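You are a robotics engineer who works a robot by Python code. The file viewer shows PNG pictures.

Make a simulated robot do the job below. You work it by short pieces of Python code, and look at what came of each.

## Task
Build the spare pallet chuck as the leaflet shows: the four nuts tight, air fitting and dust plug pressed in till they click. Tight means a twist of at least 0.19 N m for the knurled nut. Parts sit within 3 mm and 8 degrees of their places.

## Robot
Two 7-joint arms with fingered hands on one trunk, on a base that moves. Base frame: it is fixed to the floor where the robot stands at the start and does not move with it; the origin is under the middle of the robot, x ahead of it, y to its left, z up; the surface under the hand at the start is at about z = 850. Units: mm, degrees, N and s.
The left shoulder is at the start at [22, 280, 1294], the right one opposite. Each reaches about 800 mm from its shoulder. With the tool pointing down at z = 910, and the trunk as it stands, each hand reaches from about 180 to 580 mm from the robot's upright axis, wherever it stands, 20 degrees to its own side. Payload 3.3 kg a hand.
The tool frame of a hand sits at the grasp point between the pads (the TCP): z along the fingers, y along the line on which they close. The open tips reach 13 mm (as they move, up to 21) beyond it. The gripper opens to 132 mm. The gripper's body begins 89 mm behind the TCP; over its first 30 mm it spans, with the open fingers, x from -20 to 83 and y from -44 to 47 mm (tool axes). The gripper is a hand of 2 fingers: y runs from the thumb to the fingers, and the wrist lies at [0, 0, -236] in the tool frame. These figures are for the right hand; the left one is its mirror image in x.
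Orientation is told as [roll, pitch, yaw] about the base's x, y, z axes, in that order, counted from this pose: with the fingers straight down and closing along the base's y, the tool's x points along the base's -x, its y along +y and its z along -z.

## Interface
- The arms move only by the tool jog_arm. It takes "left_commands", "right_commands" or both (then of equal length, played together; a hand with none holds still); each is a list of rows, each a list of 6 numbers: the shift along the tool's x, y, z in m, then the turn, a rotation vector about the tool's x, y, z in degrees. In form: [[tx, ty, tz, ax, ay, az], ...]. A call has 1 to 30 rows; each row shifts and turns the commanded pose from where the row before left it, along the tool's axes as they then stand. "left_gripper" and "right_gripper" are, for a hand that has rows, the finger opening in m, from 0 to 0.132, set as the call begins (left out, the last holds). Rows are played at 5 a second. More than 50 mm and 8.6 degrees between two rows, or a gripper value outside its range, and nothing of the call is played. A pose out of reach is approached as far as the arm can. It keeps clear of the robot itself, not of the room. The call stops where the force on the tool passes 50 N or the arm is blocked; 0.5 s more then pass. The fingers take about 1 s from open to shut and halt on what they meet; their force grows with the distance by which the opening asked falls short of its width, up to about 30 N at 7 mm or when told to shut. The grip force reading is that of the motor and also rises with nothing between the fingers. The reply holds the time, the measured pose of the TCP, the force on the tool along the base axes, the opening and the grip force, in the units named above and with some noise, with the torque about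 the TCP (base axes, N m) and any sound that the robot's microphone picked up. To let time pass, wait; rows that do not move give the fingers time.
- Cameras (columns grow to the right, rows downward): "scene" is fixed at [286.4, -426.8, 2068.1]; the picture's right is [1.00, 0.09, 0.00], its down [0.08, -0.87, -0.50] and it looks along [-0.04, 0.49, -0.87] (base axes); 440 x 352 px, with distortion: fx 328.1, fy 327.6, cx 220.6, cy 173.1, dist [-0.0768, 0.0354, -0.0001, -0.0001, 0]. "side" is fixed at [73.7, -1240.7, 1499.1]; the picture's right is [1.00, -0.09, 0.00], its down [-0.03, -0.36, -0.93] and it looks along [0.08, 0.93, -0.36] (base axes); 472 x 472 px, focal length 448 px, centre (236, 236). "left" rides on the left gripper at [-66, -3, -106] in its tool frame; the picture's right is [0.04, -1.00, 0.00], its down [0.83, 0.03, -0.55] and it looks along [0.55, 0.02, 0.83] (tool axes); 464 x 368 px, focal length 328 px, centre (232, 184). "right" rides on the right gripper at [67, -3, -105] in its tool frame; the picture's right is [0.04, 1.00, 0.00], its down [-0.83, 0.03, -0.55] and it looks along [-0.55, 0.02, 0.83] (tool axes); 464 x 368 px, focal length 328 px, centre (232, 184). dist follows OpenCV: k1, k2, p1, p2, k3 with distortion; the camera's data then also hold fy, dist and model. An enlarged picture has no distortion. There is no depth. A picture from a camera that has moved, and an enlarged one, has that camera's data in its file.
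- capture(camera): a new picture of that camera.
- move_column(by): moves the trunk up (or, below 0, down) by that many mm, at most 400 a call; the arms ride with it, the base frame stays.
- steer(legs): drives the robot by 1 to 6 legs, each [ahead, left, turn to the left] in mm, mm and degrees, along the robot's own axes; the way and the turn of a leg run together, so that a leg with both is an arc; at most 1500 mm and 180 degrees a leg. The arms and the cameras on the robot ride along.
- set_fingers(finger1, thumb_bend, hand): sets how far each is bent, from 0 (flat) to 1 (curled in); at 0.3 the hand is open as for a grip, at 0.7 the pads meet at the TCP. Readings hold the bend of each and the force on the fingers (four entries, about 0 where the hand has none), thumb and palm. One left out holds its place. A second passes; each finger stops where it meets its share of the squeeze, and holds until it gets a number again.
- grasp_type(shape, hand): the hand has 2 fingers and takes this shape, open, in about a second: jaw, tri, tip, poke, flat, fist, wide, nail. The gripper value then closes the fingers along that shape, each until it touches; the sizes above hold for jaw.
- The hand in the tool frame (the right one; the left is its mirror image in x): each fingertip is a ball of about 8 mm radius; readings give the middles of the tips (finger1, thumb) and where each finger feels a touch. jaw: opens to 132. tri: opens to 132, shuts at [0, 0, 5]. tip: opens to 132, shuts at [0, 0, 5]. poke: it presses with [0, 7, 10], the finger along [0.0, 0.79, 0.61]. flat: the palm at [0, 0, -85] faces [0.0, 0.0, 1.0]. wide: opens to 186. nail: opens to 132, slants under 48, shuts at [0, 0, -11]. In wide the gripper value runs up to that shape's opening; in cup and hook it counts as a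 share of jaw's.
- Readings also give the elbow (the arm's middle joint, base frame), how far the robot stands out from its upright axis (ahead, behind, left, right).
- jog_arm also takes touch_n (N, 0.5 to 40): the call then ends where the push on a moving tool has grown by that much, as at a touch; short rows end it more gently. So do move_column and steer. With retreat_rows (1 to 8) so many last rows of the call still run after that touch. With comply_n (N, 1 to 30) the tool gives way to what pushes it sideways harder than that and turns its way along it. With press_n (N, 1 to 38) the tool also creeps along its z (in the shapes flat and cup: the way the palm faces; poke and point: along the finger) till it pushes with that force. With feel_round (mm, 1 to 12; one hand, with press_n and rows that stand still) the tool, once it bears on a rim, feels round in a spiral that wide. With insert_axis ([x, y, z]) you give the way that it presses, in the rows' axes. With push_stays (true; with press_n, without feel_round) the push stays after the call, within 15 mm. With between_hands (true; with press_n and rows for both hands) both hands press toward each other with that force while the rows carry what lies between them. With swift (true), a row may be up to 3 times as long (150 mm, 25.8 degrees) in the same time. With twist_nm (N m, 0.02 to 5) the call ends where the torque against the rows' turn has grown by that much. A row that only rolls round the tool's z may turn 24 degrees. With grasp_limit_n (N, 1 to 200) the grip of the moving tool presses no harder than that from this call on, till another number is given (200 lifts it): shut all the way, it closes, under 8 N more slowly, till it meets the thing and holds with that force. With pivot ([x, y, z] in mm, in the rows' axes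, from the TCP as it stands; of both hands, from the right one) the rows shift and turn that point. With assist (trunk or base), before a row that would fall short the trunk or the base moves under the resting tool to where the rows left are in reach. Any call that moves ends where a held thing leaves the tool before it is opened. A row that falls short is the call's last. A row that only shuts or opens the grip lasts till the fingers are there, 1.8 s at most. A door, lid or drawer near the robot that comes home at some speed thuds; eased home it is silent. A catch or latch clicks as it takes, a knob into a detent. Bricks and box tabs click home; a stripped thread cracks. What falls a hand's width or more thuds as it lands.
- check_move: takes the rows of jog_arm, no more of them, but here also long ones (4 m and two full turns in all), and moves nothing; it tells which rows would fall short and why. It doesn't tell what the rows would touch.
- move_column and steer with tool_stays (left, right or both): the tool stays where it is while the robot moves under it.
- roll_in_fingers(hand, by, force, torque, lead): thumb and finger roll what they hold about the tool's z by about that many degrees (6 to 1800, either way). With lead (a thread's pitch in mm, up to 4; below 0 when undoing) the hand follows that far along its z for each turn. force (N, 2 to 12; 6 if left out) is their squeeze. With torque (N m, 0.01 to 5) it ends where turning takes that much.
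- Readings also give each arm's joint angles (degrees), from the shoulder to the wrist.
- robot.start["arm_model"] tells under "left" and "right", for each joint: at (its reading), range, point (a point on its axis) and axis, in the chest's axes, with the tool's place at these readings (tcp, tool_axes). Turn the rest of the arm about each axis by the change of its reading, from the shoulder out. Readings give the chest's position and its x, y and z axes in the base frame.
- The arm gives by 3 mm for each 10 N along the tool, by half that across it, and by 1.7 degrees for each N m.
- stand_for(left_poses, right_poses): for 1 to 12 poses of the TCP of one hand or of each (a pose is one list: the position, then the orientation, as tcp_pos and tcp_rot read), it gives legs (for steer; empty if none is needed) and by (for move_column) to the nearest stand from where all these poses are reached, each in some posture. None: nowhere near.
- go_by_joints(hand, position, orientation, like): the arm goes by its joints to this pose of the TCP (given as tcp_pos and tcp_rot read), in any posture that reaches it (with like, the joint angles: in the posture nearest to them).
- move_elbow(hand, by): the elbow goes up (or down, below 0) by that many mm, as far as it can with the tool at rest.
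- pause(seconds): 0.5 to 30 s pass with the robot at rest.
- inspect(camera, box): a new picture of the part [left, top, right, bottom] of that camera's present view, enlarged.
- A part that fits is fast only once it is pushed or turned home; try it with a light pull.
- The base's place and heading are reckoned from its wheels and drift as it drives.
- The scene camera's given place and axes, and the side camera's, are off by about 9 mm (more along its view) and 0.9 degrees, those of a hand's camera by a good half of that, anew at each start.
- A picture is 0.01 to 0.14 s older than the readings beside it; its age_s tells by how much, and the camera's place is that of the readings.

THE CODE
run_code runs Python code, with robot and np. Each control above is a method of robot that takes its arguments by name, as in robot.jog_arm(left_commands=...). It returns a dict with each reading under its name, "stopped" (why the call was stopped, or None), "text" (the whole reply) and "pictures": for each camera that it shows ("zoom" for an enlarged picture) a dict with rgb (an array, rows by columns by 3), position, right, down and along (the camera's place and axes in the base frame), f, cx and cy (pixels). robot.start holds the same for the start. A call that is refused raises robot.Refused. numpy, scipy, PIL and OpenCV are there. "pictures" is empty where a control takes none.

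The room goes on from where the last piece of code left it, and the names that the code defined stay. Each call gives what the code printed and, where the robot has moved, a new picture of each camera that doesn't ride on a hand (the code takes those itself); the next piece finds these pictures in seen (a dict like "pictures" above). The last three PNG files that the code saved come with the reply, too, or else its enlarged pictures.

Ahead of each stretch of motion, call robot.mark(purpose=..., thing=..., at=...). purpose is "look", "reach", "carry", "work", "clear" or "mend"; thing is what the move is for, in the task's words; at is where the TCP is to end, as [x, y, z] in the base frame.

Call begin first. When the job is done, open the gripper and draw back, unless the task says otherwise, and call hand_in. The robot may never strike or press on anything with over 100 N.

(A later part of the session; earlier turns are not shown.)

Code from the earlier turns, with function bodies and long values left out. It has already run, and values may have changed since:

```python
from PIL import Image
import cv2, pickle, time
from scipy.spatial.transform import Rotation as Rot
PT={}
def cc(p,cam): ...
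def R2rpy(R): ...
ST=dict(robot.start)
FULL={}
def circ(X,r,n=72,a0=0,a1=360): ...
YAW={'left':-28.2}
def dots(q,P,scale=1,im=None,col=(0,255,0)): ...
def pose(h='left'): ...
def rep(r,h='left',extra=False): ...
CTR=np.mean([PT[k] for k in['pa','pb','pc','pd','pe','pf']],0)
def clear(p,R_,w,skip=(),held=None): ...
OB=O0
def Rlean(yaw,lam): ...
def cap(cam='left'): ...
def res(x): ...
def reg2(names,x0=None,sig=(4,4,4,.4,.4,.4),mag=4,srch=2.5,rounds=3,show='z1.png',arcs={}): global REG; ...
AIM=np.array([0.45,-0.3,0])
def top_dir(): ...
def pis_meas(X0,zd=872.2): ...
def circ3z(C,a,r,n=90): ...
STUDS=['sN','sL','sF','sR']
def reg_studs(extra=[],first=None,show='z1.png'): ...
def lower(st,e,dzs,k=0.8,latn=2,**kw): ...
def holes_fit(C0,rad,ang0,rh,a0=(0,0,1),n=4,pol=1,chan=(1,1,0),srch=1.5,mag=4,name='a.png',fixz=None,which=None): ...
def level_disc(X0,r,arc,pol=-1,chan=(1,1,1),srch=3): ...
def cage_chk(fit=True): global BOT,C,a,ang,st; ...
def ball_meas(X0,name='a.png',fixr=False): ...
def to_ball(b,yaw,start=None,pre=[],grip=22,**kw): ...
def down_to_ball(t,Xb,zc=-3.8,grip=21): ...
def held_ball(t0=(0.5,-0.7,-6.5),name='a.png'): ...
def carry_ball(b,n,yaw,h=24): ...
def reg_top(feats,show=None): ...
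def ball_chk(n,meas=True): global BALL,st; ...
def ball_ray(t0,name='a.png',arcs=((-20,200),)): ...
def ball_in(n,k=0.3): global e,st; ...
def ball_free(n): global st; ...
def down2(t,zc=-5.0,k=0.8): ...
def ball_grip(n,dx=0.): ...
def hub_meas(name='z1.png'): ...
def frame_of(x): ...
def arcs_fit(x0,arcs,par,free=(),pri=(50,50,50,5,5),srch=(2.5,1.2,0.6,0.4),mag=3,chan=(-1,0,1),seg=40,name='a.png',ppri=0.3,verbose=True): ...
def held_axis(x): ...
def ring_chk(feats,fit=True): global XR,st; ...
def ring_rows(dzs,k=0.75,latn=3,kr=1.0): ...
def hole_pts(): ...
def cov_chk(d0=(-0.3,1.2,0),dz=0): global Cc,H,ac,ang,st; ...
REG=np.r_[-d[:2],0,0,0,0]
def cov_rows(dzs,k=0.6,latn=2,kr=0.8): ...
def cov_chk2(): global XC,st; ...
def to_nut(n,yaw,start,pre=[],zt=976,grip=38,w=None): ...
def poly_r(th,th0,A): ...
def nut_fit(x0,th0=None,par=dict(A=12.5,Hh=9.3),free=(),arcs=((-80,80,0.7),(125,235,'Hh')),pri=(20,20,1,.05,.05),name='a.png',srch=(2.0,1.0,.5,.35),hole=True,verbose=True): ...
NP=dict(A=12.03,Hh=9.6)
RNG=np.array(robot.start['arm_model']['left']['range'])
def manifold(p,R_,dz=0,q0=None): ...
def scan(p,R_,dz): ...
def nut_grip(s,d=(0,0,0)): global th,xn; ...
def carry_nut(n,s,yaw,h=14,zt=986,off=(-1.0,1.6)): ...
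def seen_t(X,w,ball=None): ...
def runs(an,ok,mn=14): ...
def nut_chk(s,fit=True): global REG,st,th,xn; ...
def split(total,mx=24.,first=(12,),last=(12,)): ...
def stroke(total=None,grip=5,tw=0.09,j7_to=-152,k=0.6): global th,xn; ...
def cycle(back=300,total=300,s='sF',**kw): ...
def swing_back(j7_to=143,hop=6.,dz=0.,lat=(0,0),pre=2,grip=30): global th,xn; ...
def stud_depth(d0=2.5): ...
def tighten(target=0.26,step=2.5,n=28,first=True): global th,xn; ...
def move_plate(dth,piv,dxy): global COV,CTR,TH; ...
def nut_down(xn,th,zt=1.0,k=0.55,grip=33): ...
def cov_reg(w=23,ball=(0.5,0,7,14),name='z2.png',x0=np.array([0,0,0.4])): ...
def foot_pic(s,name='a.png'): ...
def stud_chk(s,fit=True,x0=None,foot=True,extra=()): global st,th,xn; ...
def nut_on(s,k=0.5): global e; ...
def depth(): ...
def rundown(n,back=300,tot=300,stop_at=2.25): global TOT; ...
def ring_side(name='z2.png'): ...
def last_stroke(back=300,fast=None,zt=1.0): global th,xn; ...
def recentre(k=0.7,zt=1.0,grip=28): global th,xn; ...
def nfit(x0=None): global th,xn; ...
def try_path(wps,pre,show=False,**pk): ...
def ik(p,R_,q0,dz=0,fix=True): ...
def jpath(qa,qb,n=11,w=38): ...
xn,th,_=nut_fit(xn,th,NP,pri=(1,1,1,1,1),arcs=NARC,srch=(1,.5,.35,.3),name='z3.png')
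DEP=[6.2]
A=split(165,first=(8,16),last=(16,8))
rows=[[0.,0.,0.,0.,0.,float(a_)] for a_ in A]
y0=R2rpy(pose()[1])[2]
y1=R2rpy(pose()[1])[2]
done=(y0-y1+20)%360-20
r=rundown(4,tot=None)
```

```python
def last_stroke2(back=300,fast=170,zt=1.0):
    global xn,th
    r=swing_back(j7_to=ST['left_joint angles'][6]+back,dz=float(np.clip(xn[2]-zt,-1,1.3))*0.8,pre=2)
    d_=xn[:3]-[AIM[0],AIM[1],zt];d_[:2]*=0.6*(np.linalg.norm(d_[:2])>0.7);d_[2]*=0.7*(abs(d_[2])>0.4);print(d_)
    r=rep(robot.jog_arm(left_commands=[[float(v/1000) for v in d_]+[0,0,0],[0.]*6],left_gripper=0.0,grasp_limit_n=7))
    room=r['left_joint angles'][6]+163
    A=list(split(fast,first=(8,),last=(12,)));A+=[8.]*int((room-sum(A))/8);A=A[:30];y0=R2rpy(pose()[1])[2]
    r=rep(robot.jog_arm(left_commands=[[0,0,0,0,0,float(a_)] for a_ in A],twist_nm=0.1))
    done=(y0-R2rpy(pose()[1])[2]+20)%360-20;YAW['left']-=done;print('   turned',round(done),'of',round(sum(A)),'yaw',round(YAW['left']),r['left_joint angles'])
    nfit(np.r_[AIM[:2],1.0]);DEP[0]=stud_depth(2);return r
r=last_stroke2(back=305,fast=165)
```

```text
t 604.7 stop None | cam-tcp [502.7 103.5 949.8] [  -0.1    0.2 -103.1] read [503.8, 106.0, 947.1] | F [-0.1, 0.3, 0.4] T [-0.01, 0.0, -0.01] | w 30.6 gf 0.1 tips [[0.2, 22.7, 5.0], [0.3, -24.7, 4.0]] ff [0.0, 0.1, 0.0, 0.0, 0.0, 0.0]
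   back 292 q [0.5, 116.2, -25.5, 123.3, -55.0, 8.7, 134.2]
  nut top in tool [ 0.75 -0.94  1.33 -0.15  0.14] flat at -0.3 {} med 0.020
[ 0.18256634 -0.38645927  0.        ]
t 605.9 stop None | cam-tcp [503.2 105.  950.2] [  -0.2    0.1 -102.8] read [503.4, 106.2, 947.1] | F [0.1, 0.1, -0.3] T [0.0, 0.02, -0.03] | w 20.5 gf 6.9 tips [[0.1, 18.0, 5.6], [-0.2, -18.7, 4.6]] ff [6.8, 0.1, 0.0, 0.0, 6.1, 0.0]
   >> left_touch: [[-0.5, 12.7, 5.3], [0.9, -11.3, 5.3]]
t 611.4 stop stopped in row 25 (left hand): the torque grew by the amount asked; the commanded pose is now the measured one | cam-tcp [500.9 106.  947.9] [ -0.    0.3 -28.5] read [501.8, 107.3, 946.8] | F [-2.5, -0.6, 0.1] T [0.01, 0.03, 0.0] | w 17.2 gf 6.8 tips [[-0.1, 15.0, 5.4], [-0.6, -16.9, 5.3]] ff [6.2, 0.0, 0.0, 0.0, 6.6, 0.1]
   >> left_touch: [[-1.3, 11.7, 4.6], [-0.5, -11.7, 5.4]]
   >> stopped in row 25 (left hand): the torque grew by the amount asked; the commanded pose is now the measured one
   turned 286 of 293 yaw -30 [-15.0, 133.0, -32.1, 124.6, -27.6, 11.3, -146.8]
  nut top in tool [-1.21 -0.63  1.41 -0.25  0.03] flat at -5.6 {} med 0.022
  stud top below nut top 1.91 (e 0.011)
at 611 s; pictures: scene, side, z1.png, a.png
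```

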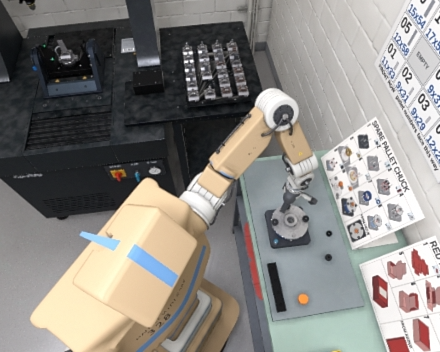

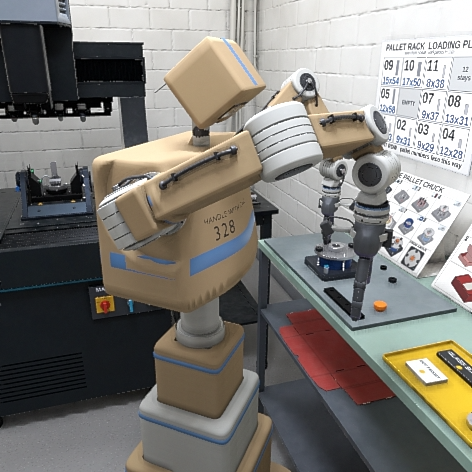

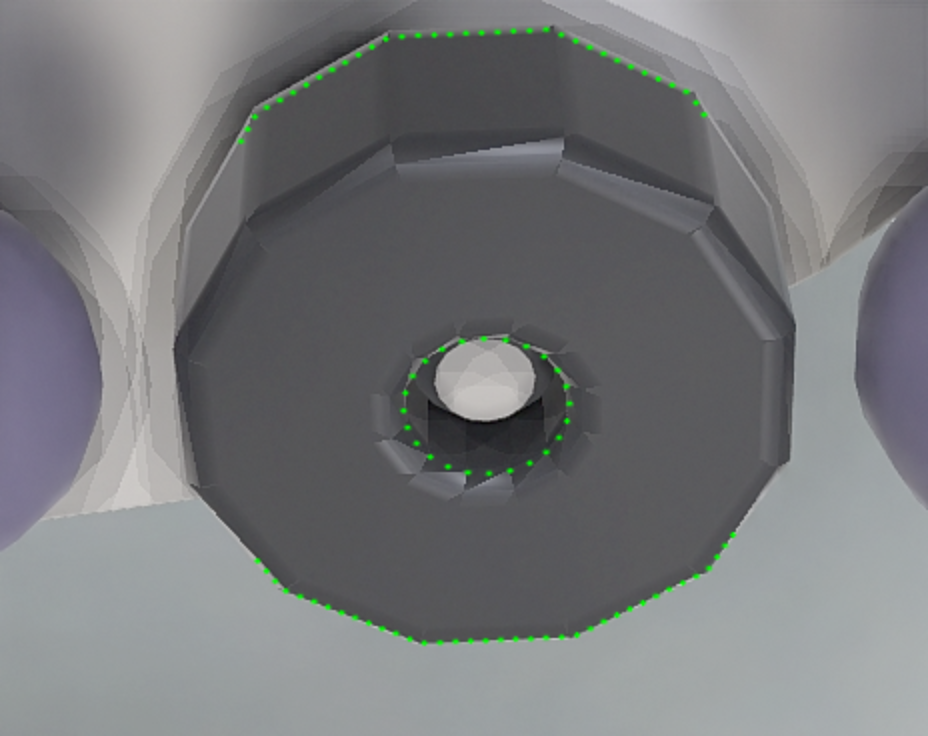

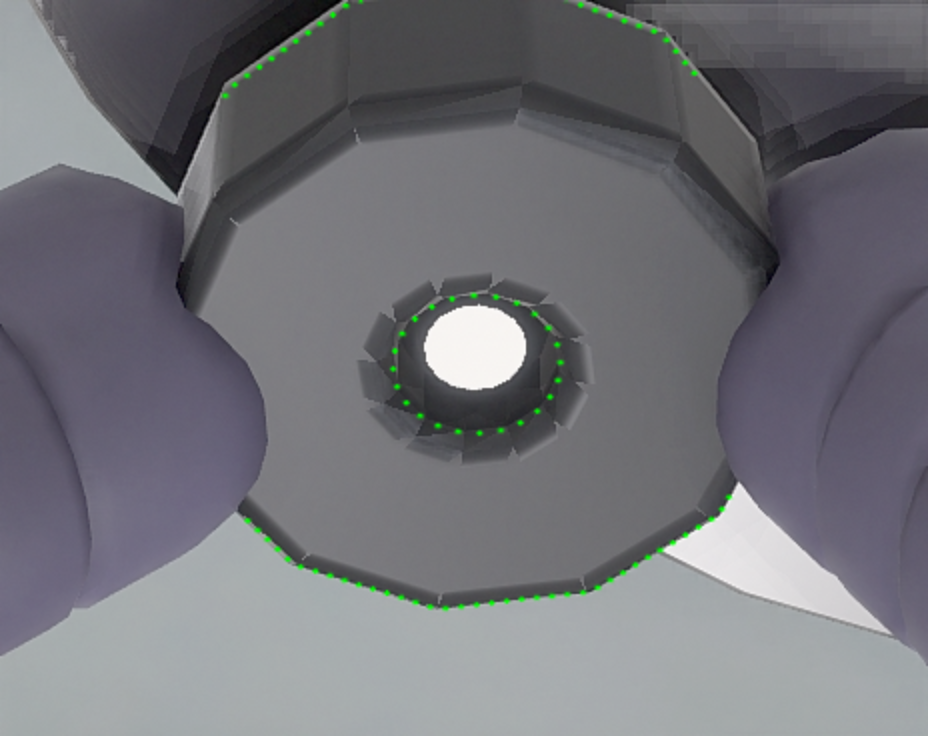

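```python
r=swing_back(j7_to=ST['left_joint angles'][6]+125,dz=0.2,pre=2,lat=(-0.3,0))
d_=xn[:3]-[AIM[0],AIM[1],1.0];d_[:2]*=0.55*(np.linalg.norm(d_[:2])>0.5);d_[2]*=0.6*(abs(d_[2])>0.4);print(d_)
r=rep(robot.jog_arm(left_commands=[[float(v/1000) for v in d_]+[0,0,0],[0.]*6,[0.]*6],left_gripper=0.0,grasp_limit_n=18));nfit()
if abs(xn[0]-AIM[0])<1.5:
    r=tighten(0.26,step=2.5,n=16,first=False);print(stud_depth(2))
```

```text
t 614.6 stop None | cam-tcp [502.  105.1 950.6] [ 0.3  0.2 97. ] read [502.2, 106.8, 946.9] | F [-0.2, 0.4, 0.2] T [0.01, -0.01, -0.03] | w 30.2 gf 0.0 tips [[0.7, 22.7, 5.2], [-0.1, -23.8, 5.3]] ff [0.0, 0.0, 0.1, 0.0, 0.0, 0.0]
   back 126 q [-7.5, 125.2, -29.0, 124.1, -40.2, 10.6, -23.7]
  nut top in tool [-0.1  -1.66 -0.56 -0.23 -0.26] flat at -0.8 {} med 0.039
[-0.30308058 -0.74694626 -0.93491728]
t 616.2 stop None | cam-tcp [501.8 105.6 949.7] [ 0.3  0.1 96.9] read [502.0, 106.1, 948.5] | F [0.7, 1.7, 0.2] T [0.01, 0.01, 0.02] | w 20.3 gf 8.0 tips [[0.5, 18.0, 5.3], [0.3, -18.9, 5.4]] ff [7.4, 0.0, 0.0, 0.1, 8.1, 0.0]
   >> left_mean force: [0.43, 0.98, 0.28]
   >> left_touch: [[-0.3, 12.1, 4.8], [0.5, -13.0, 5.7]]
  nut top in tool [ 1.09 -0.7   2.16 -0.08 -0.34] flat at -1.0 {} med 0.016
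t 620.5 stop None | cam-tcp [503.  106.4 949.7] [ 0.2  0.1 57.2] read [501.9, 106.3, 948.7] | F [2.2, -0.8, 0.0] T [0.0, 0.0, 0.18] | w 19.7 gf 18.3 tips [[-0.1, 16.8, 3.9], [-0.3, -18.6, 4.6]] ff [16.5, 0.1, 0.0, 0.0, 18.7, 0.1]
   >> left_touch: [[-1.3, 10.8, 4.6], [0.5, -11.8, 4.5]]
  nut top in tool [ 0.97 -0.99  2.41 -0.06 -0.25] flat at 0.4 {} med 0.021
   T0 0.02 hand turned 39.7 nut turned 41.1 T [0.0, 0.0, 0.18]
  stud top below nut top 1.91 (e 0.012)
1.9127712081377284
at 621 s; pictures: scene, side, z1.png, a.png
```

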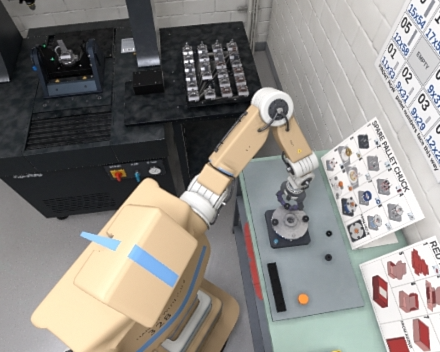

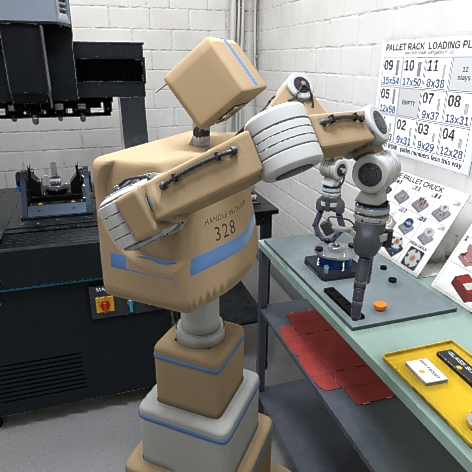

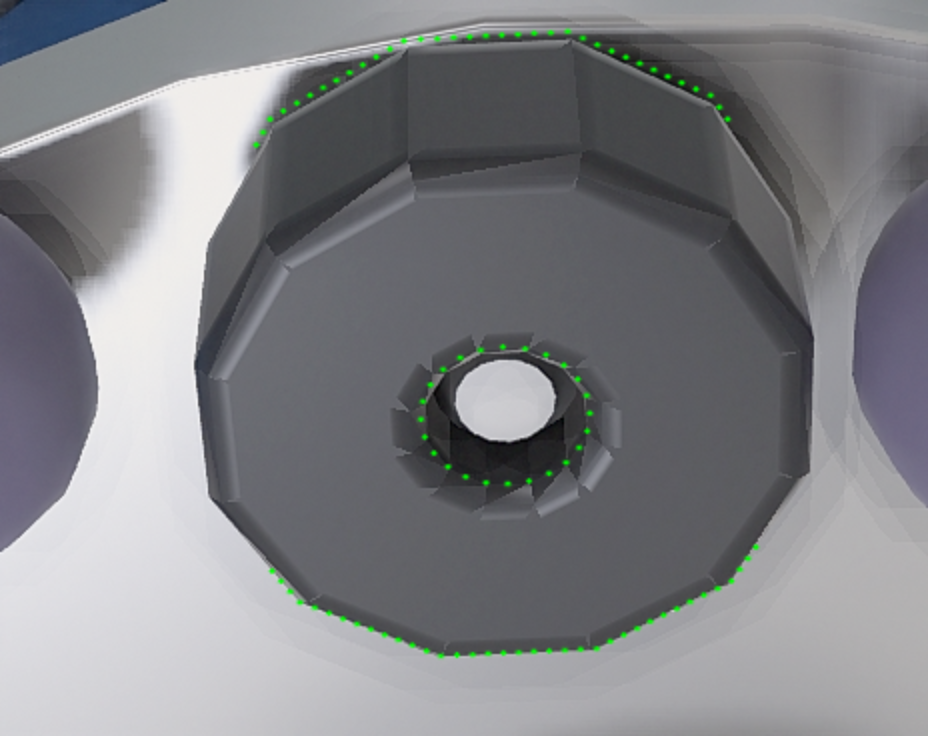

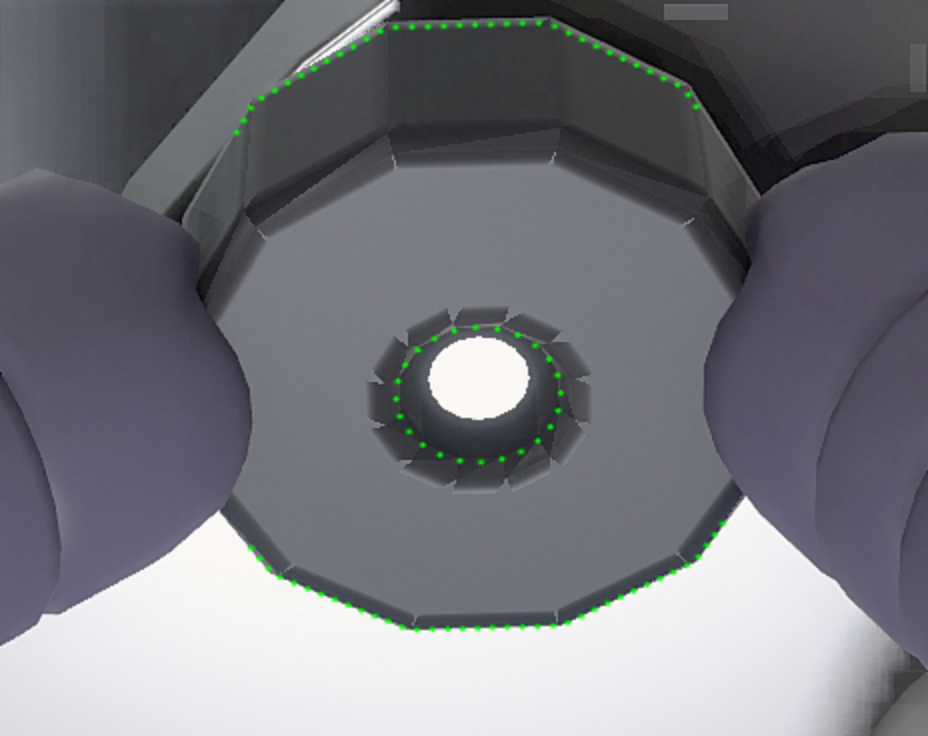

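```python
r=tighten(0.26,step=2.0,n=7,first=False);print(stud_depth(2))
```

```text
t 622.5 stop None | cam-tcp [502.1 105.5 951.5] [ 0.2  0.2 43.5] read [502.0, 106.3, 948.8] | F [2.5, -1.0, 0.0] T [0.0, -0.04, 0.25] | w 19.5 gf 18.1 tips [[-0.1, 16.8, 3.9], [-0.3, -18.6, 4.6]] ff [18.4, 0.0, 0.0, 0.0, 20.6, 0.1]
   >> left_touch: [[-1.2, 10.9, 3.7], [0.9, -11.7, 4.9]]
  nut top in tool [ 0.91 -1.    2.45 -0.16 -0.24] flat at -4.0 {} med 0.012
   T0 0.18 hand turned 13.7 nut turned 9.2 T [0.0, -0.04, 0.25]
  stud top below nut top 1.91 (e 0.008)
1.9102474877071145
at 623 s; pictures: scene, side, a.png
```

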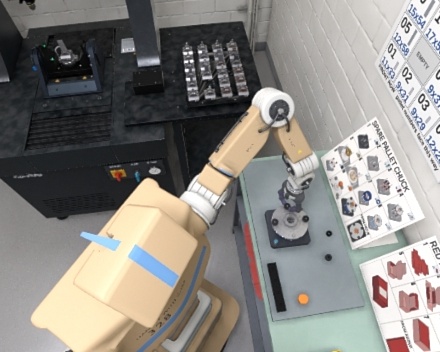

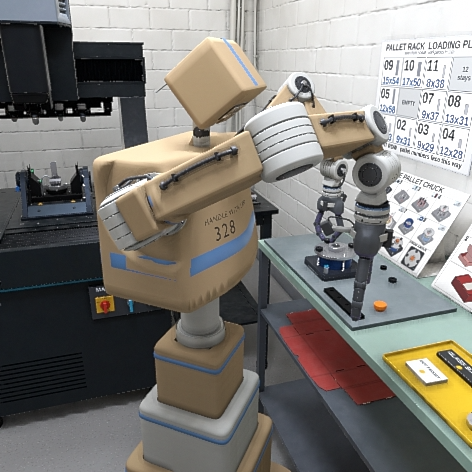

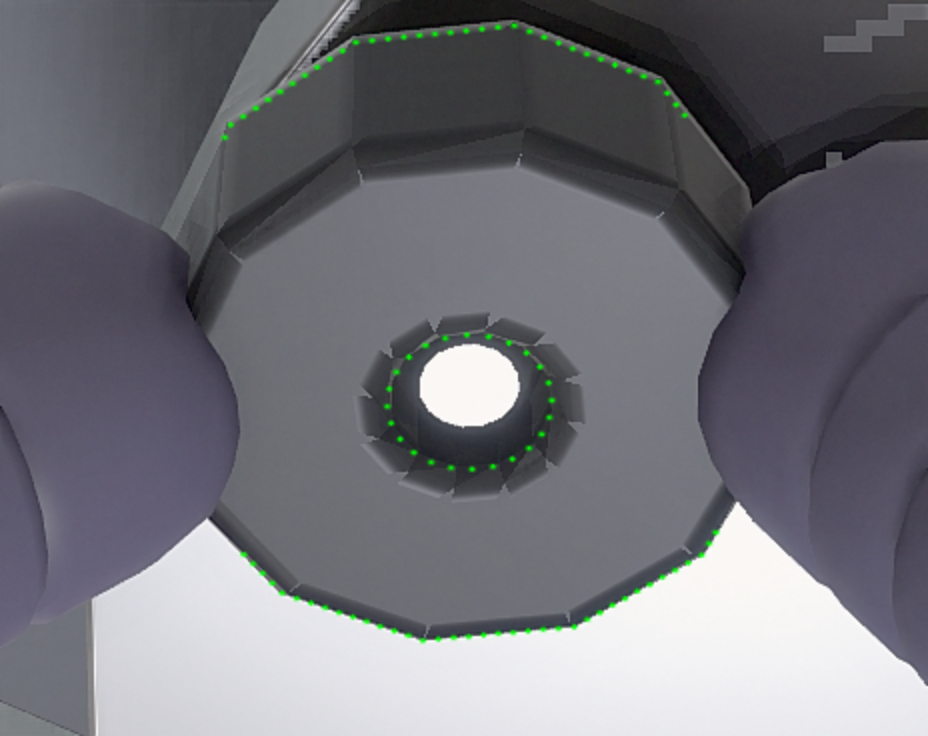

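```python
Ts=[]
for i in range(8):
    r=robot.capture(camera='left');Ts.append(r.get('left_ft_torque'))
print(Ts,r.get('t'))
cap('left');q=cc(FULL['left'],'left')
P=np.vstack([circ(PT[s],3,12) for s in STUDS]+[circ(PT[s]+[0,0,2.1],12.3,36) for s in ('sN','sF','sL')]+[circ(np.r_[CTR[:2],948.3],23.3,60),circ(np.r_[CTR[:2],934.3],67.7,120),circ(PT['t_fit'],6.5,24)])
Image.fromarray(cv2.resize(dots(q,P),None,fx=2,fy=2)).save('a.png')
st=reg2(['sL','sN','t_fit','sR'],x0=np.zeros(6),sig=(4,4,1.0,.08,.08,3),srch=1.5,show='z1.png')
```

```text
[None, None, None, None, None, None, None, None] None
  reg ['sL', 'sN'] [ 0.49 -0.07 -1.76  0.02 -0.01  0.15] rms 0.57
at 623 s; pictures: a.png, z1.png
```

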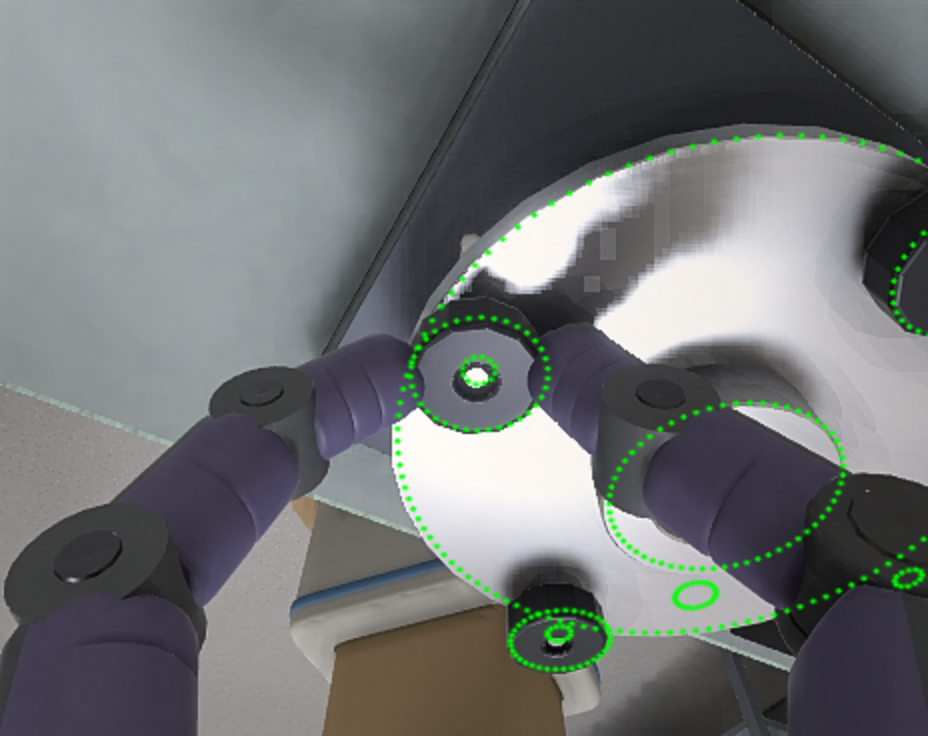

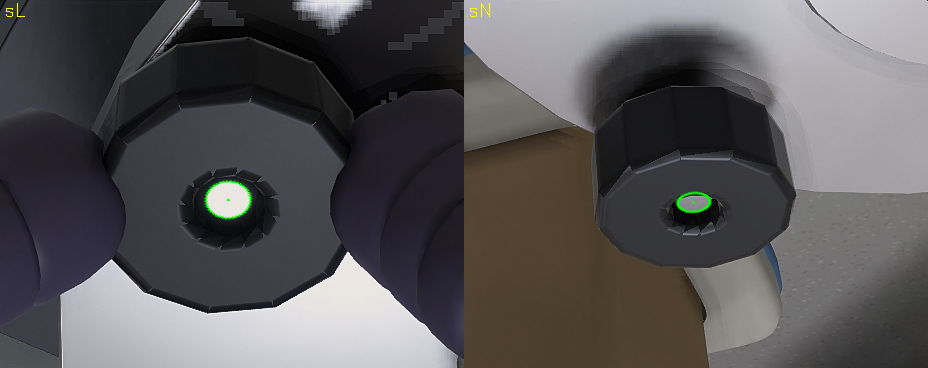

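```python
r=tighten(0.29,step=2.0,n=3,first=False)
```

```text
t 623.4 stop None | cam-tcp [502.9 105.6 950.4] [ 0.3  0.5 37.6] read [502.7, 106.2, 948.5] | F [2.6, -0.9, -0.2] T [0.0, -0.01, 0.27] | w 19.4 gf 17.7 tips [[0.2, 16.5, 5.2], [-0.3, -18.6, 4.6]] ff [18.4, 0.1, 0.1, 0.1, 20.9, 0.0]
   >> left_touch: [[-0.5, 12.2, 4.7], [0.3, -12.6, 3.3]]
  nut top in tool [ 0.52 -0.99  2.83 -0.46 -0.28] flat at -6.2 {} med 0.015
   T0 0.25 hand turned 5.9 nut turned 3.8 T [0.0, -0.01, 0.27]
at 623 s; pictures: scene, side, a.png
```

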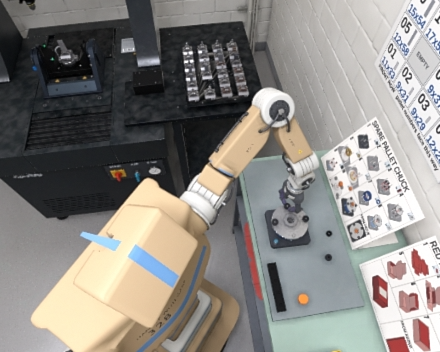

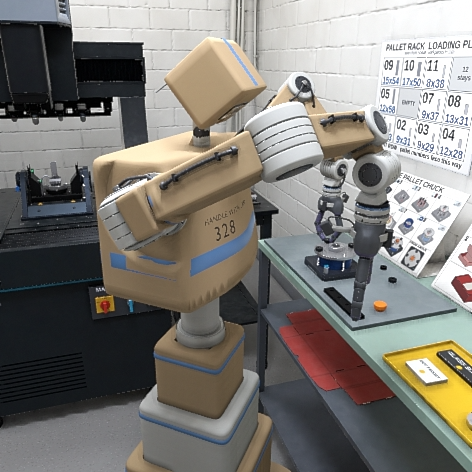

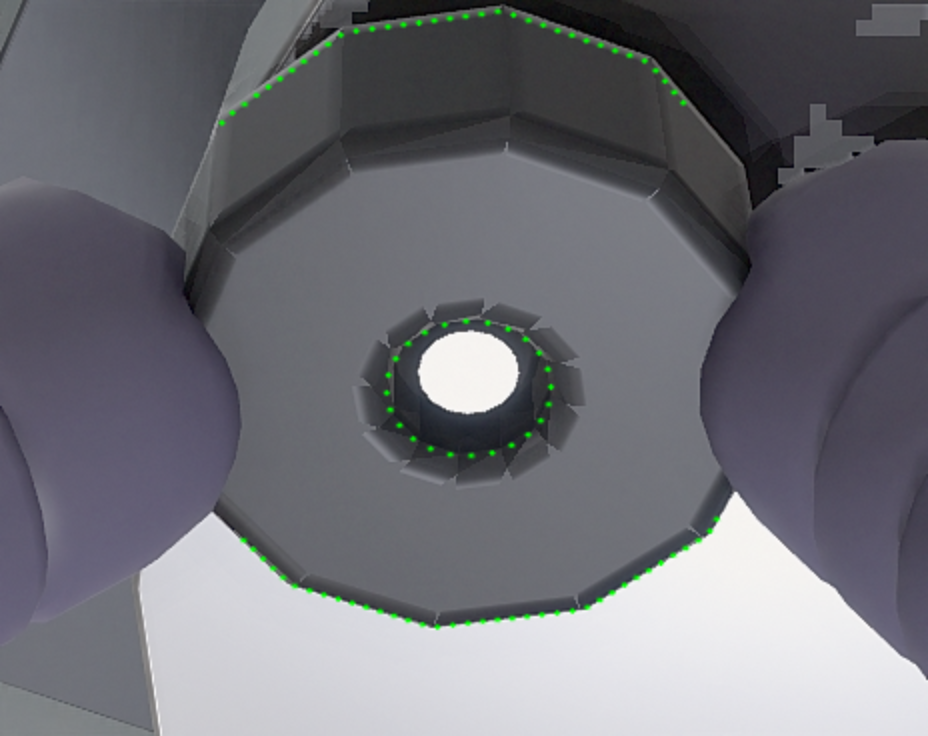

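```python
OB['on_sL']=(PT['sL'][:2].copy(),12.5,948.3)
print(ST['left_joint angles'],ST['chest position'],YAW)
p,R_=pose();y0=YAW['left']
for yaw in (38,100,150):
  for zend in (950,920,901,880):
    E=np.r_[PT['n1'][:2],zend]
    w=[(np.r_[p[:2],980],y0),(np.r_[p[:2]+(E[:2]-p[:2])*0.75,980],y0+(yaw-y0)*0.8),(np.r_[E[:2],max(zend+1,935)],yaw),(E,yaw)]
    t,rows=try_path(w,[[0.]*6]*2,blend=20);print(yaw,zend,len(rows),t[:200].replace('\n',' | '))
def scan2(P,yaw,dz,br):
    out=[]
    for j1 in (np.arange(-64,20,6.) if br=='A' else np.arange(50,150,6.)):
        best=None
        for j2 in ((100,125,140) if br=='A' else (30,60,85)):
            q0=[j1,j2,(-20 if br=='A' else -110),100,-50,10,0]
            q_,e_,m_=ik(P,Rlean(yaw,0),q0,dz);q_[6]=0;m_=np.minimum(q_-RNG[:,0],RNG[:,1]-q_).min()
            if e_<0.5 and abs(q_[0]-j1)<1 and m_>0 and (best is None or m_>best[0]): best=(m_,q_)
        if best: out.append(best)
    if not out: return None
    b=max(out,key=lambda o:o[0]);return round(b[0]),b[1][:6].round(0).astype(int).tolist()
for nm,P in [('n1',np.r_[PT['n1'][:2],879]),('sR',np.r_[PT['sR'][:2],948]),('sR hi',np.r_[PT['sR'][:2],985]),('plug',np.r_[PT['plug'][:2],882]),('hub',np.r_[CTR[:2],957]),('hub hi',np.r_[CTR[:2],990])]:
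    for dz in (-80,-40,0,50,80):
        print(nm,dz,'A',scan2(P,100,dz,'A'),'B',scan2(P,100,dz,'B'))
```

```text
[-10.7, 128.9, -30.1, 124.2, -34.8, 11.6, -82.1] [78.4, -254.1, 1246.5] {'left': np.float64(36.22623333353182)}
38 950 12 every row is in reach | left fingertips at the last pose, as now bent (base frame): [[653.0, -50.0, 943.0], [674.0, -77.0, 944.0]]
38 920 13 every row is in reach | left fingertips at the last pose, as now bent (base frame): [[654.0, -50.0, 913.0], [674.0, -77.0, 914.0]]
38 901 14 every row is in reach | left fingertips at the last pose, as now bent (base frame): [[654.0, -50.0, 894.0], [674.0, -77.0, 895.0]]
38 880 14 left hand would fall short: row 13 (row 13: joint 1, 2 at its end (1 is at the shoulder); short by 7.0 mm and 0.0 degrees; another posture of the arm reaches the last pose; with assist the robot looks
100 950 14 every row is in reach | left fingertips at the last pose, as now bent (base frame): [[648.0, -65.0, 943.0], [681.0, -60.0, 944.0]]
100 920 15 every row is in reach | left fingertips at the last pose, as now bent (base frame): [[648.0, -65.0, 913.0], [681.0, -60.0, 914.0]]
100 901 15 every row is in reach | left fingertips at the last pose, as now bent (base frame): [[648.0, -65.0, 894.0], [681.0, -60.0, 895.0]]
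100 880 16 left hand would fall short: row 15 (row 15: joint 1, 2 at its end (1 is at the shoulder); short by 8.0 mm and 0.0 degrees; another posture of the arm reaches the last pose; with assist the robot looks
150 950 21 every row is in reach | left fingertips at the last pose, as now bent (base frame): [[655.0, -77.0, 942.0], [672.0, -47.0, 944.0]]
150 920 21 every row is in reach | left fingertips at the last pose, as now bent (base frame): [[655.0, -76.0, 913.0], [673.0, -47.0, 914.0]]
150 901 22 every row is in reach | left fingertips at the last pose, as now bent (base frame): [[655.0, -76.0, 894.0], [673.0, -47.0, 895.0]]
150 880 22 left hand would fall short: row 21 (row 21: joint 1, 2 at its end (1 is at the shoulder); short by 7.0 mm and 0.0 degrees; another posture of the arm reaches the last pose; with assist the robot looks
n1 -80 A (3, [-58, 144, 25, 79, -49, 32]) B (10, [110, 44, -125, 72, -74, 20])
n1 -40 A (2, [-64, 144, 25, 78, -44, 29]) B (15, [104, 44, -124, 71, -69, 17])
n1 0 A None B (20, [98, 43, -124, 68, -64, 15])
n1 50 A None B (20, [86, 42, -114, 60, -64, 10])
n1 80 A None B (22, [80, 39, -111, 53, -62, 9])
sR -80 A None B (3, [146, 64, -139, 123, -81, 19])
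sR -40 A None B (5, [140, 65, -142, 123, -75, 12])
sR 0 A (21, [-40, 121, 23, 123, -60, 8]) B (10, [128, 67, -137, 122, -73, 6])
sR 50 A (2, [-64, 113, 45, 118, -66, -1]) B (14, [110, 69, -127, 118, -70, -2])
sR 80 A (8, [-58, 124, 22, 117, -46, -1]) B (19, [104, 67, -127, 115, -65, -6])
sR hi -80 A (18, [-16, 129, 18, 123, -66, 29]) B None
sR hi -40 A None B (4, [146, 64, -140, 123, -80, 19])
sR hi 0 A None B (5, [134, 67, -134, 123, -79, 11])
sR hi 50 A None B (10, [122, 68, -132, 121, -74, 3])
sR hi 80 A (19, [-46, 128, 13, 120, -44, 4]) B (14, [116, 67, -133, 119, -69, -1])
plug -80 A None B (18, [116, 25, -129, 95, -60, 20])
plug -40 A None B (17, [110, 24, -130, 93, -58, 16])
plug 0 A None B (19, [98, 27, -118, 88, -65, 7])
plug 50 A None B (25, [92, 25, -122, 82, -59, 5])
plug 80 A None B (25, [86, 24, -119, 77, -59, 2])
hub -80 A (19, [-4, 125, -1, 125, -63, 24]) B None
hub -40 A (18, [-10, 120, -1, 126, -61, 16]) B None
hub 0 A (14, [-22, 133, -13, 125, -35, 12]) B None
hub 50 A (18, [-34, 129, -9, 122, -33, 5]) B (8, [122, 81, -134, 120, -76, -3])
hub 80 A (7, [-46, 140, -17, 120, -12, 2]) B (14, [110, 80, -129, 117, -70, -6])
hub hi -80 A None B None
hub hi -40 A (2, [-10, 145, -19, 127, -32, 25]) B None
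hub hi 0 A (9, [-16, 138, -16, 126, -34, 18]) B None
hub hi 50 A (9, [-28, 138, -17, 125, -26, 10]) B (2, [134, 81, -139, 122, -82, 2])
hub hi 80 A (15, [-34, 132, -12, 123, -29, 5]) B (7, [122, 81, -134, 120, -77, -2])
at 623 s; pictures: scene, side
```

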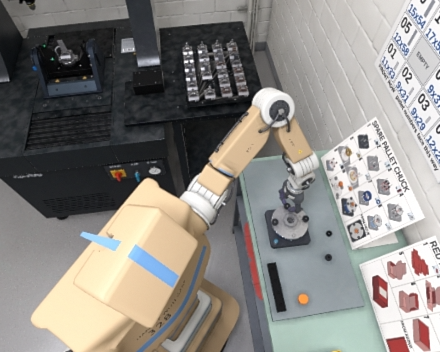

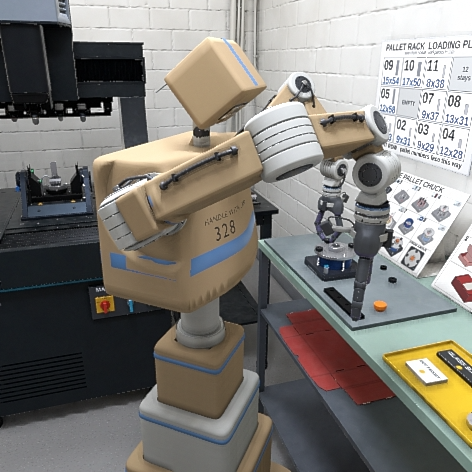

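```python
p,R_=pose();y0=YAW['left'];yaw=160;Rg=Rlean(yaw,0);E=np.r_[PT['n1'][:2],936]-Rg@AIM
w=[(np.r_[p[:2],978],y0),(np.r_[p[:2]+(E[:2]-p[:2])*0.72,978],y0+(yaw-y0)*0.75),(E,yaw)]
t,rows=try_path(w,[[0.]*6]*2,blend=18);print(len(rows),t)
P,Rr=pose();cl=[]
for i,r_ in enumerate(rows):
    P=P+Rr@np.array(r_[:3])*1000;Rr=Rr@Rot.from_rotvec(np.radians(r_[3:])).as_matrix();cl.append(clear(P,Rr,32,('on_sL','sL') if i<3 else (),None))
print(cl)
assert 'every row is in reach' in t and min(c[0] for c in cl[3:])>10
robot.mark(purpose='reach',thing='knurled nut',at=[float(E[0]),float(E[1]),878.])
r=rep(robot.jog_arm(left_commands=rows,left_gripper=0.034));YAW['left']=yaw;print(r['left_joint angles'],r['chest position'],r['stopped'])
p,R_=pose();a=R_.T@[0,0,-1.];t=R_.T@(PT['n1']-p);print(t)
xn,th,_=nut_fit(np.r_[t,np.degrees(a[:2])],None,NP,pri=(20,20,2,.01,.01),srch=(3,1.5,.7,.4,.3))
print(p+R_@xn[:3])
```

```text
22 every row is in reach
left fingertips at the last pose, as now bent (base frame): [[657.0, -78.0, 929.0], [669.0, -46.0, 930.0]]
[(3.3, 'cov'), (3.3, 'cov'), (10.0, 'covh'), (16.5, 'on_sL'), (17.1, 'on_sL'), (17.2, 'on_sL'), (16.9, 'on_sF'), (16.9, 'on_sF'), (17.0, 'covh'), (17.5, 'covh'), (22.7, 'covh'), (31.1, 'cov'), (31.3, 'cov'), (35.7, 'cov'), (44.6, 'cov'), (55.3, 'cov'), (67.7, 'cov'), (68.6, 'n1'), (56.2, 'n1'), (48.3, 'n1'), (45.9, 'n1'), (45.9, 'n1')]
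t 628.8 stop None | cam-tcp [661.  -64.8 937.9] [ -0.2   0.  158.9] read [660.8, -64.4, 934.9] | F [0.7, 0.1, 0.4] T [0.03, -0.03, -0.02] | w 34.3 gf 0.0 tips [[0.3, 25.1, 4.8], [0.5, -26.4, 5.2]] ff [0.0, 0.0, 0.0, 0.0, 0.0, 0.0]
[-59.8, 143.2, 25.0, 82.6, -46.3, 28.0, 49.7] [78.8, -253.9, 1247.0] None
[ 3.76804953 -4.39238192 59.55127246]
  nut top in tool [ 2.72 -6.67 59.88 -0.02  0.15] flat at -8.6 {} med 0.026
[666.01101684 -59.363135   878.05343479]
at 629 s; pictures: scene, side, a.png
```

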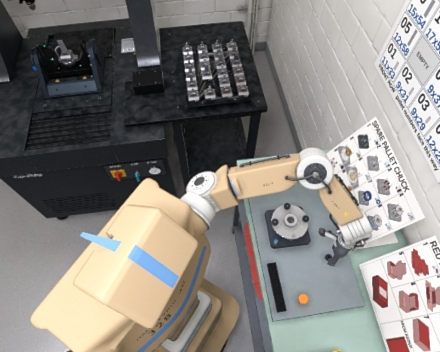

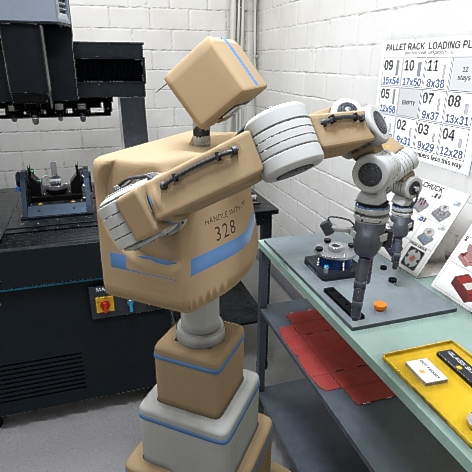

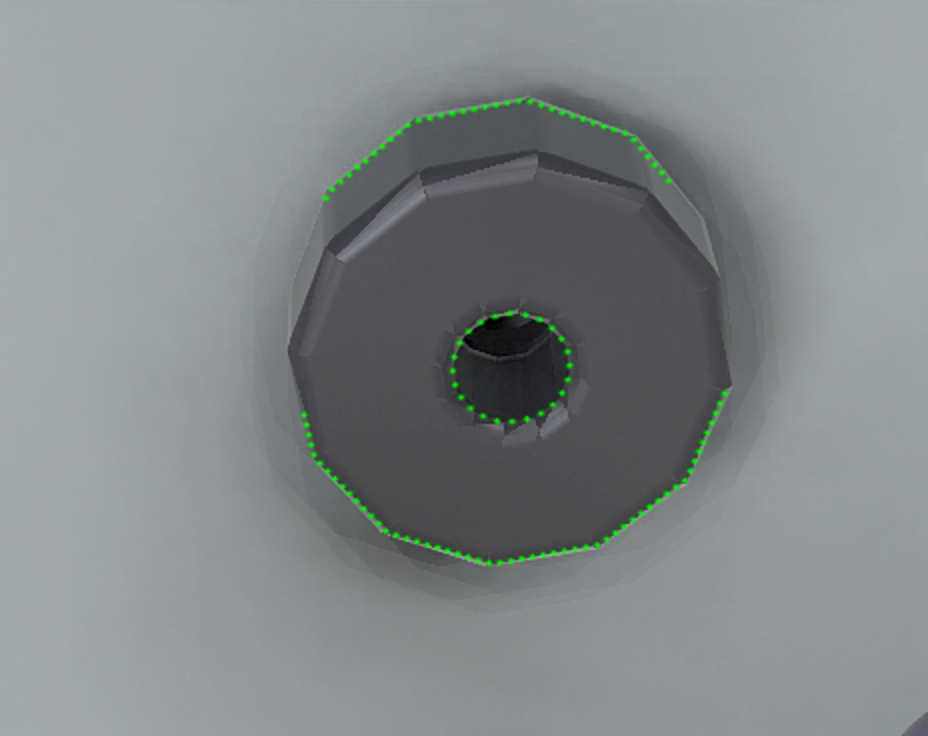

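```python
N1=p+R_@xn[:3]
r=rep(robot.move_column(by=-32));print(r['left_joint angles'],r['chest position'],r['stopped'])
p,R_=pose();a=R_.T@[0,0,-1.];t=R_.T@(N1-p);print(t)
xn,th,_=nut_fit(np.r_[t,np.degrees(a[:2])],None,NP,pri=(20,20,2,.01,.01),srch=(3,1.5,.7,.4,.3))
print(p+R_@xn[:3])
```

```text
t 629.8 stop None | cam-tcp [662.2 -64.9 904.7] [ -0.1   0.1 158.8] read [662.6, -63.1, 903.0] | F [0.0, 0.1, -0.2] T [-0.01, 0.03, 0.01] | w 34.3 gf 0.0 tips [[0.3, 25.1, 4.8], [0.5, -26.4, 5.2]] ff [0.0, 0.1, 0.1, 0.0, 0.1, 0.1]
[-58.5, 144.3, 21.8, 83.3, -43.0, 28.8, 51.3] [78.5, -255.1, 1215.5] None
[ 1.55311928 -6.48789389 26.67263593]
  nut top in tool [ 2.2  -5.26 27.38 -0.1   0.1 ] flat at -8.3 {} med 0.024
[666.17826963 -60.7386046  877.34229267]
at 630 s; pictures: scene, side, a.png
```

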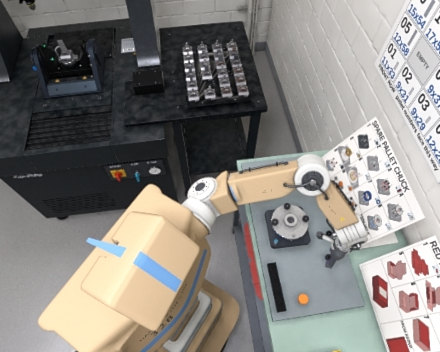

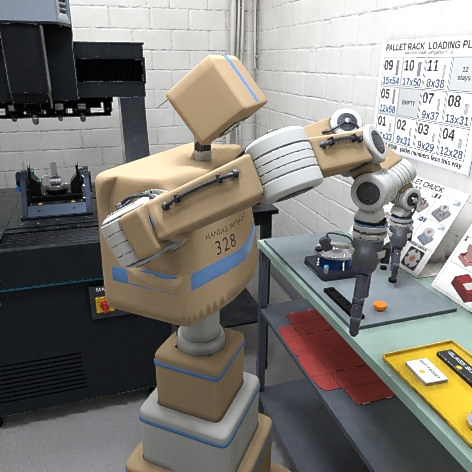

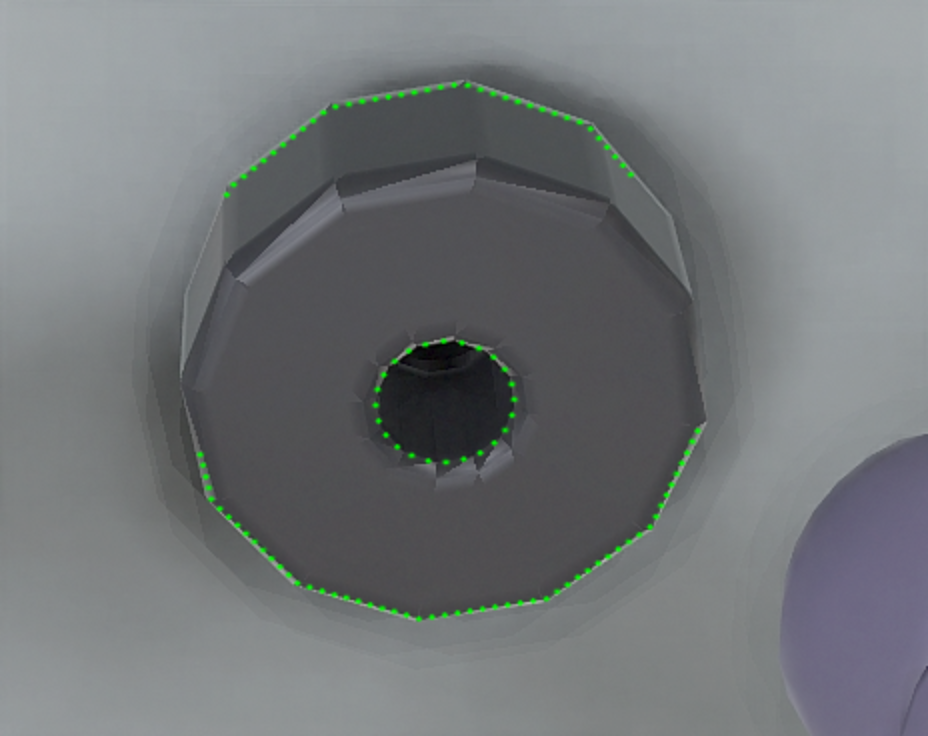

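```python
xn,th,_=nut_down(xn,th,zt=2.0,k=0.75,grip=34)
```

```text
t 630.9 stop None | cam-tcp [663.9 -62.5 879. ] [ -0.1   0.  167.3] read [665.4, -60.5, 877.2] | F [0.5, 0.2, -0.2] T [0.01, 0.03, 0.01] | w 34.3 gf 0.0 tips [[0.3, 25.1, 4.8], [0.5, -26.4, 5.2]] ff [0.0, 0.0, 0.1, 0.1, 0.0, 0.0]
   q [-63.4, 143.7, 23.9, 80.6, -42.4, 27.1, 58.5]
  nut top in tool [ 0.79 -2.5   1.6  -0.03  0.13] flat at 0.3 {} med 0.018
at 631 s; pictures: scene, side, z1.png
```

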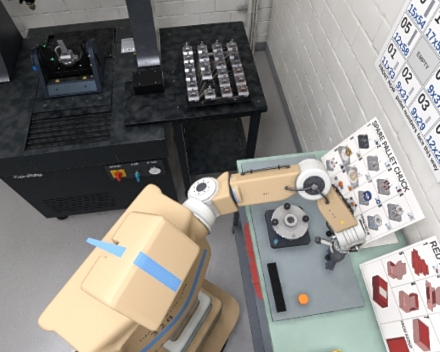

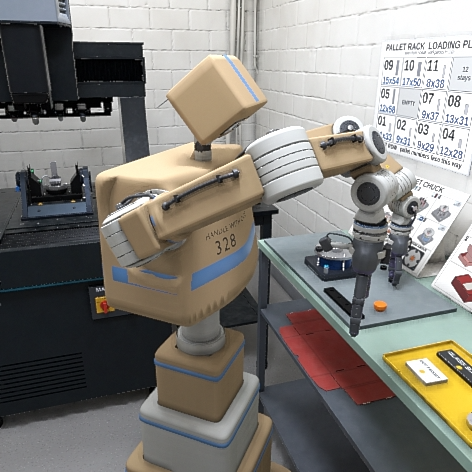

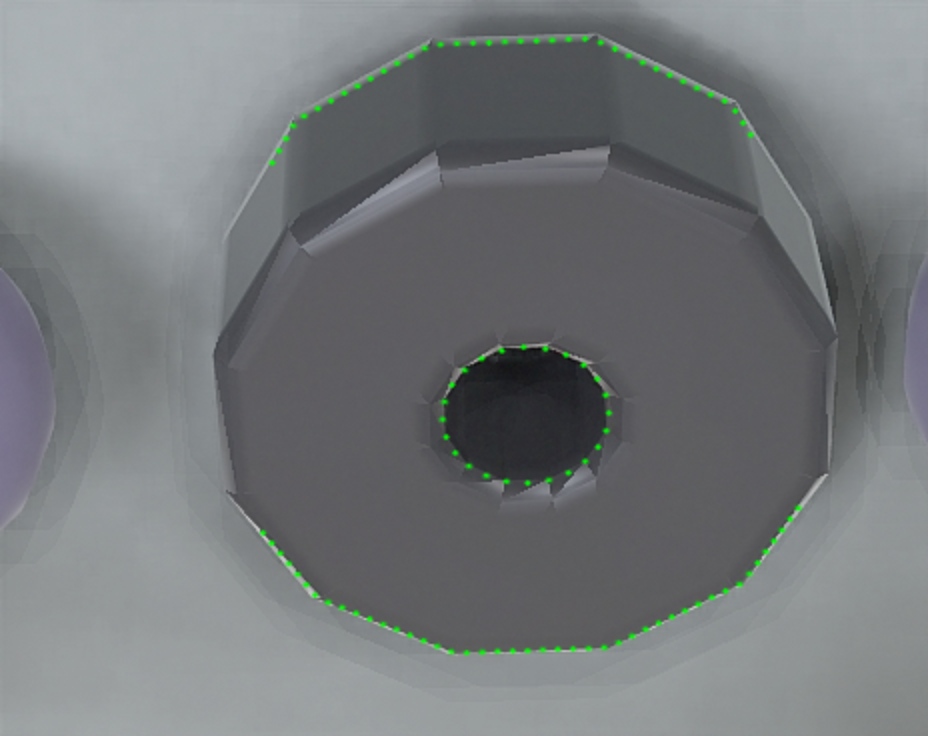

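```python
nut_grip('sR',d=(0.15,-1.4,0.2));print(YAW,ST['left_joint angles'])
for yaw in (215,235,250,265):
    Rr=Rlean(yaw,0)
    for h in (20,2.5):
        P=PT['sR']+[0,0,h+15]
        print(yaw,h,[(k,bool(seen_t(Rr.T@(PT[k]-P),23,np.array([[0.5,0,7,14]])))) for k in ['sN','sF','sL','t_fit']])
```

```text
t 632.1 stop None | cam-tcp [666.  -60.5 878.9] [ -0.1  -0.  167.3] read [666.5, -59.2, 877.8] | F [0.2, -0.5, -1.0] T [-0.01, -0.02, 0.02] | w 22.1 gf 5.6 tips [[0.0, 18.9, 4.7], [-0.5, -18.6, 4.3]] ff [4.8, 0.1, 0.0, 0.1, 5.2, 0.1]
   >> left_mean force: [-0.07, -0.1, 0.5]
   >> left_touch: [[-2.7, 13.1, 4.9], [-0.9, -12.5, 5.1]]
t 633.2 stop None | cam-tcp [665.9 -59.7 890.4] [ -0.2  -0.  167.3] read [666.0, -58.7, 888.9] | F [-0.4, 0.0, -0.6] T [-0.03, -0.02, 0.0] | w 21.2 gf 5.6 tips [[0.0, 18.9, 4.7], [-0.5, -18.6, 4.3]] ff [4.9, 0.0, 0.1, 0.0, 5.2, 0.0]
   >> left_touch: [[-2.4, 13.2, 4.4], [-1.1, -11.8, 4.9]]
  nut top in tool [-0.34  0.32  0.9  -0.    0.02] flat at 2.2 {} med 0.018
{'left': np.float64(168.32619334882315)} [-61.6, 143.4, 23.4, 81.0, -43.3, 27.9, 57.9]
215 20 [('sN', True), ('sF', True), ('sL', True), ('t_fit', False)]
215 2.5 [('sN', True), ('sF', True), ('sL', False), ('t_fit', False)]
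235 20 [('sN', True), ('sF', True), ('sL', False), ('t_fit', True)]
235 2.5 [('sN', True), ('sF', True), ('sL', False), ('t_fit', True)]
250 20 [('sN', True), ('sF', True), ('sL', True), ('t_fit', True)]
250 2.5 [('sN', True), ('sF', True), ('sL', True), ('t_fit', True)]
265 20 [('sN', False), ('sF', True), ('sL', True), ('t_fit', True)]
265 2.5 [('sN', False), ('sF', True), ('sL', True), ('t_fit', True)]
at 633 s; pictures: scene, side, a.png
```

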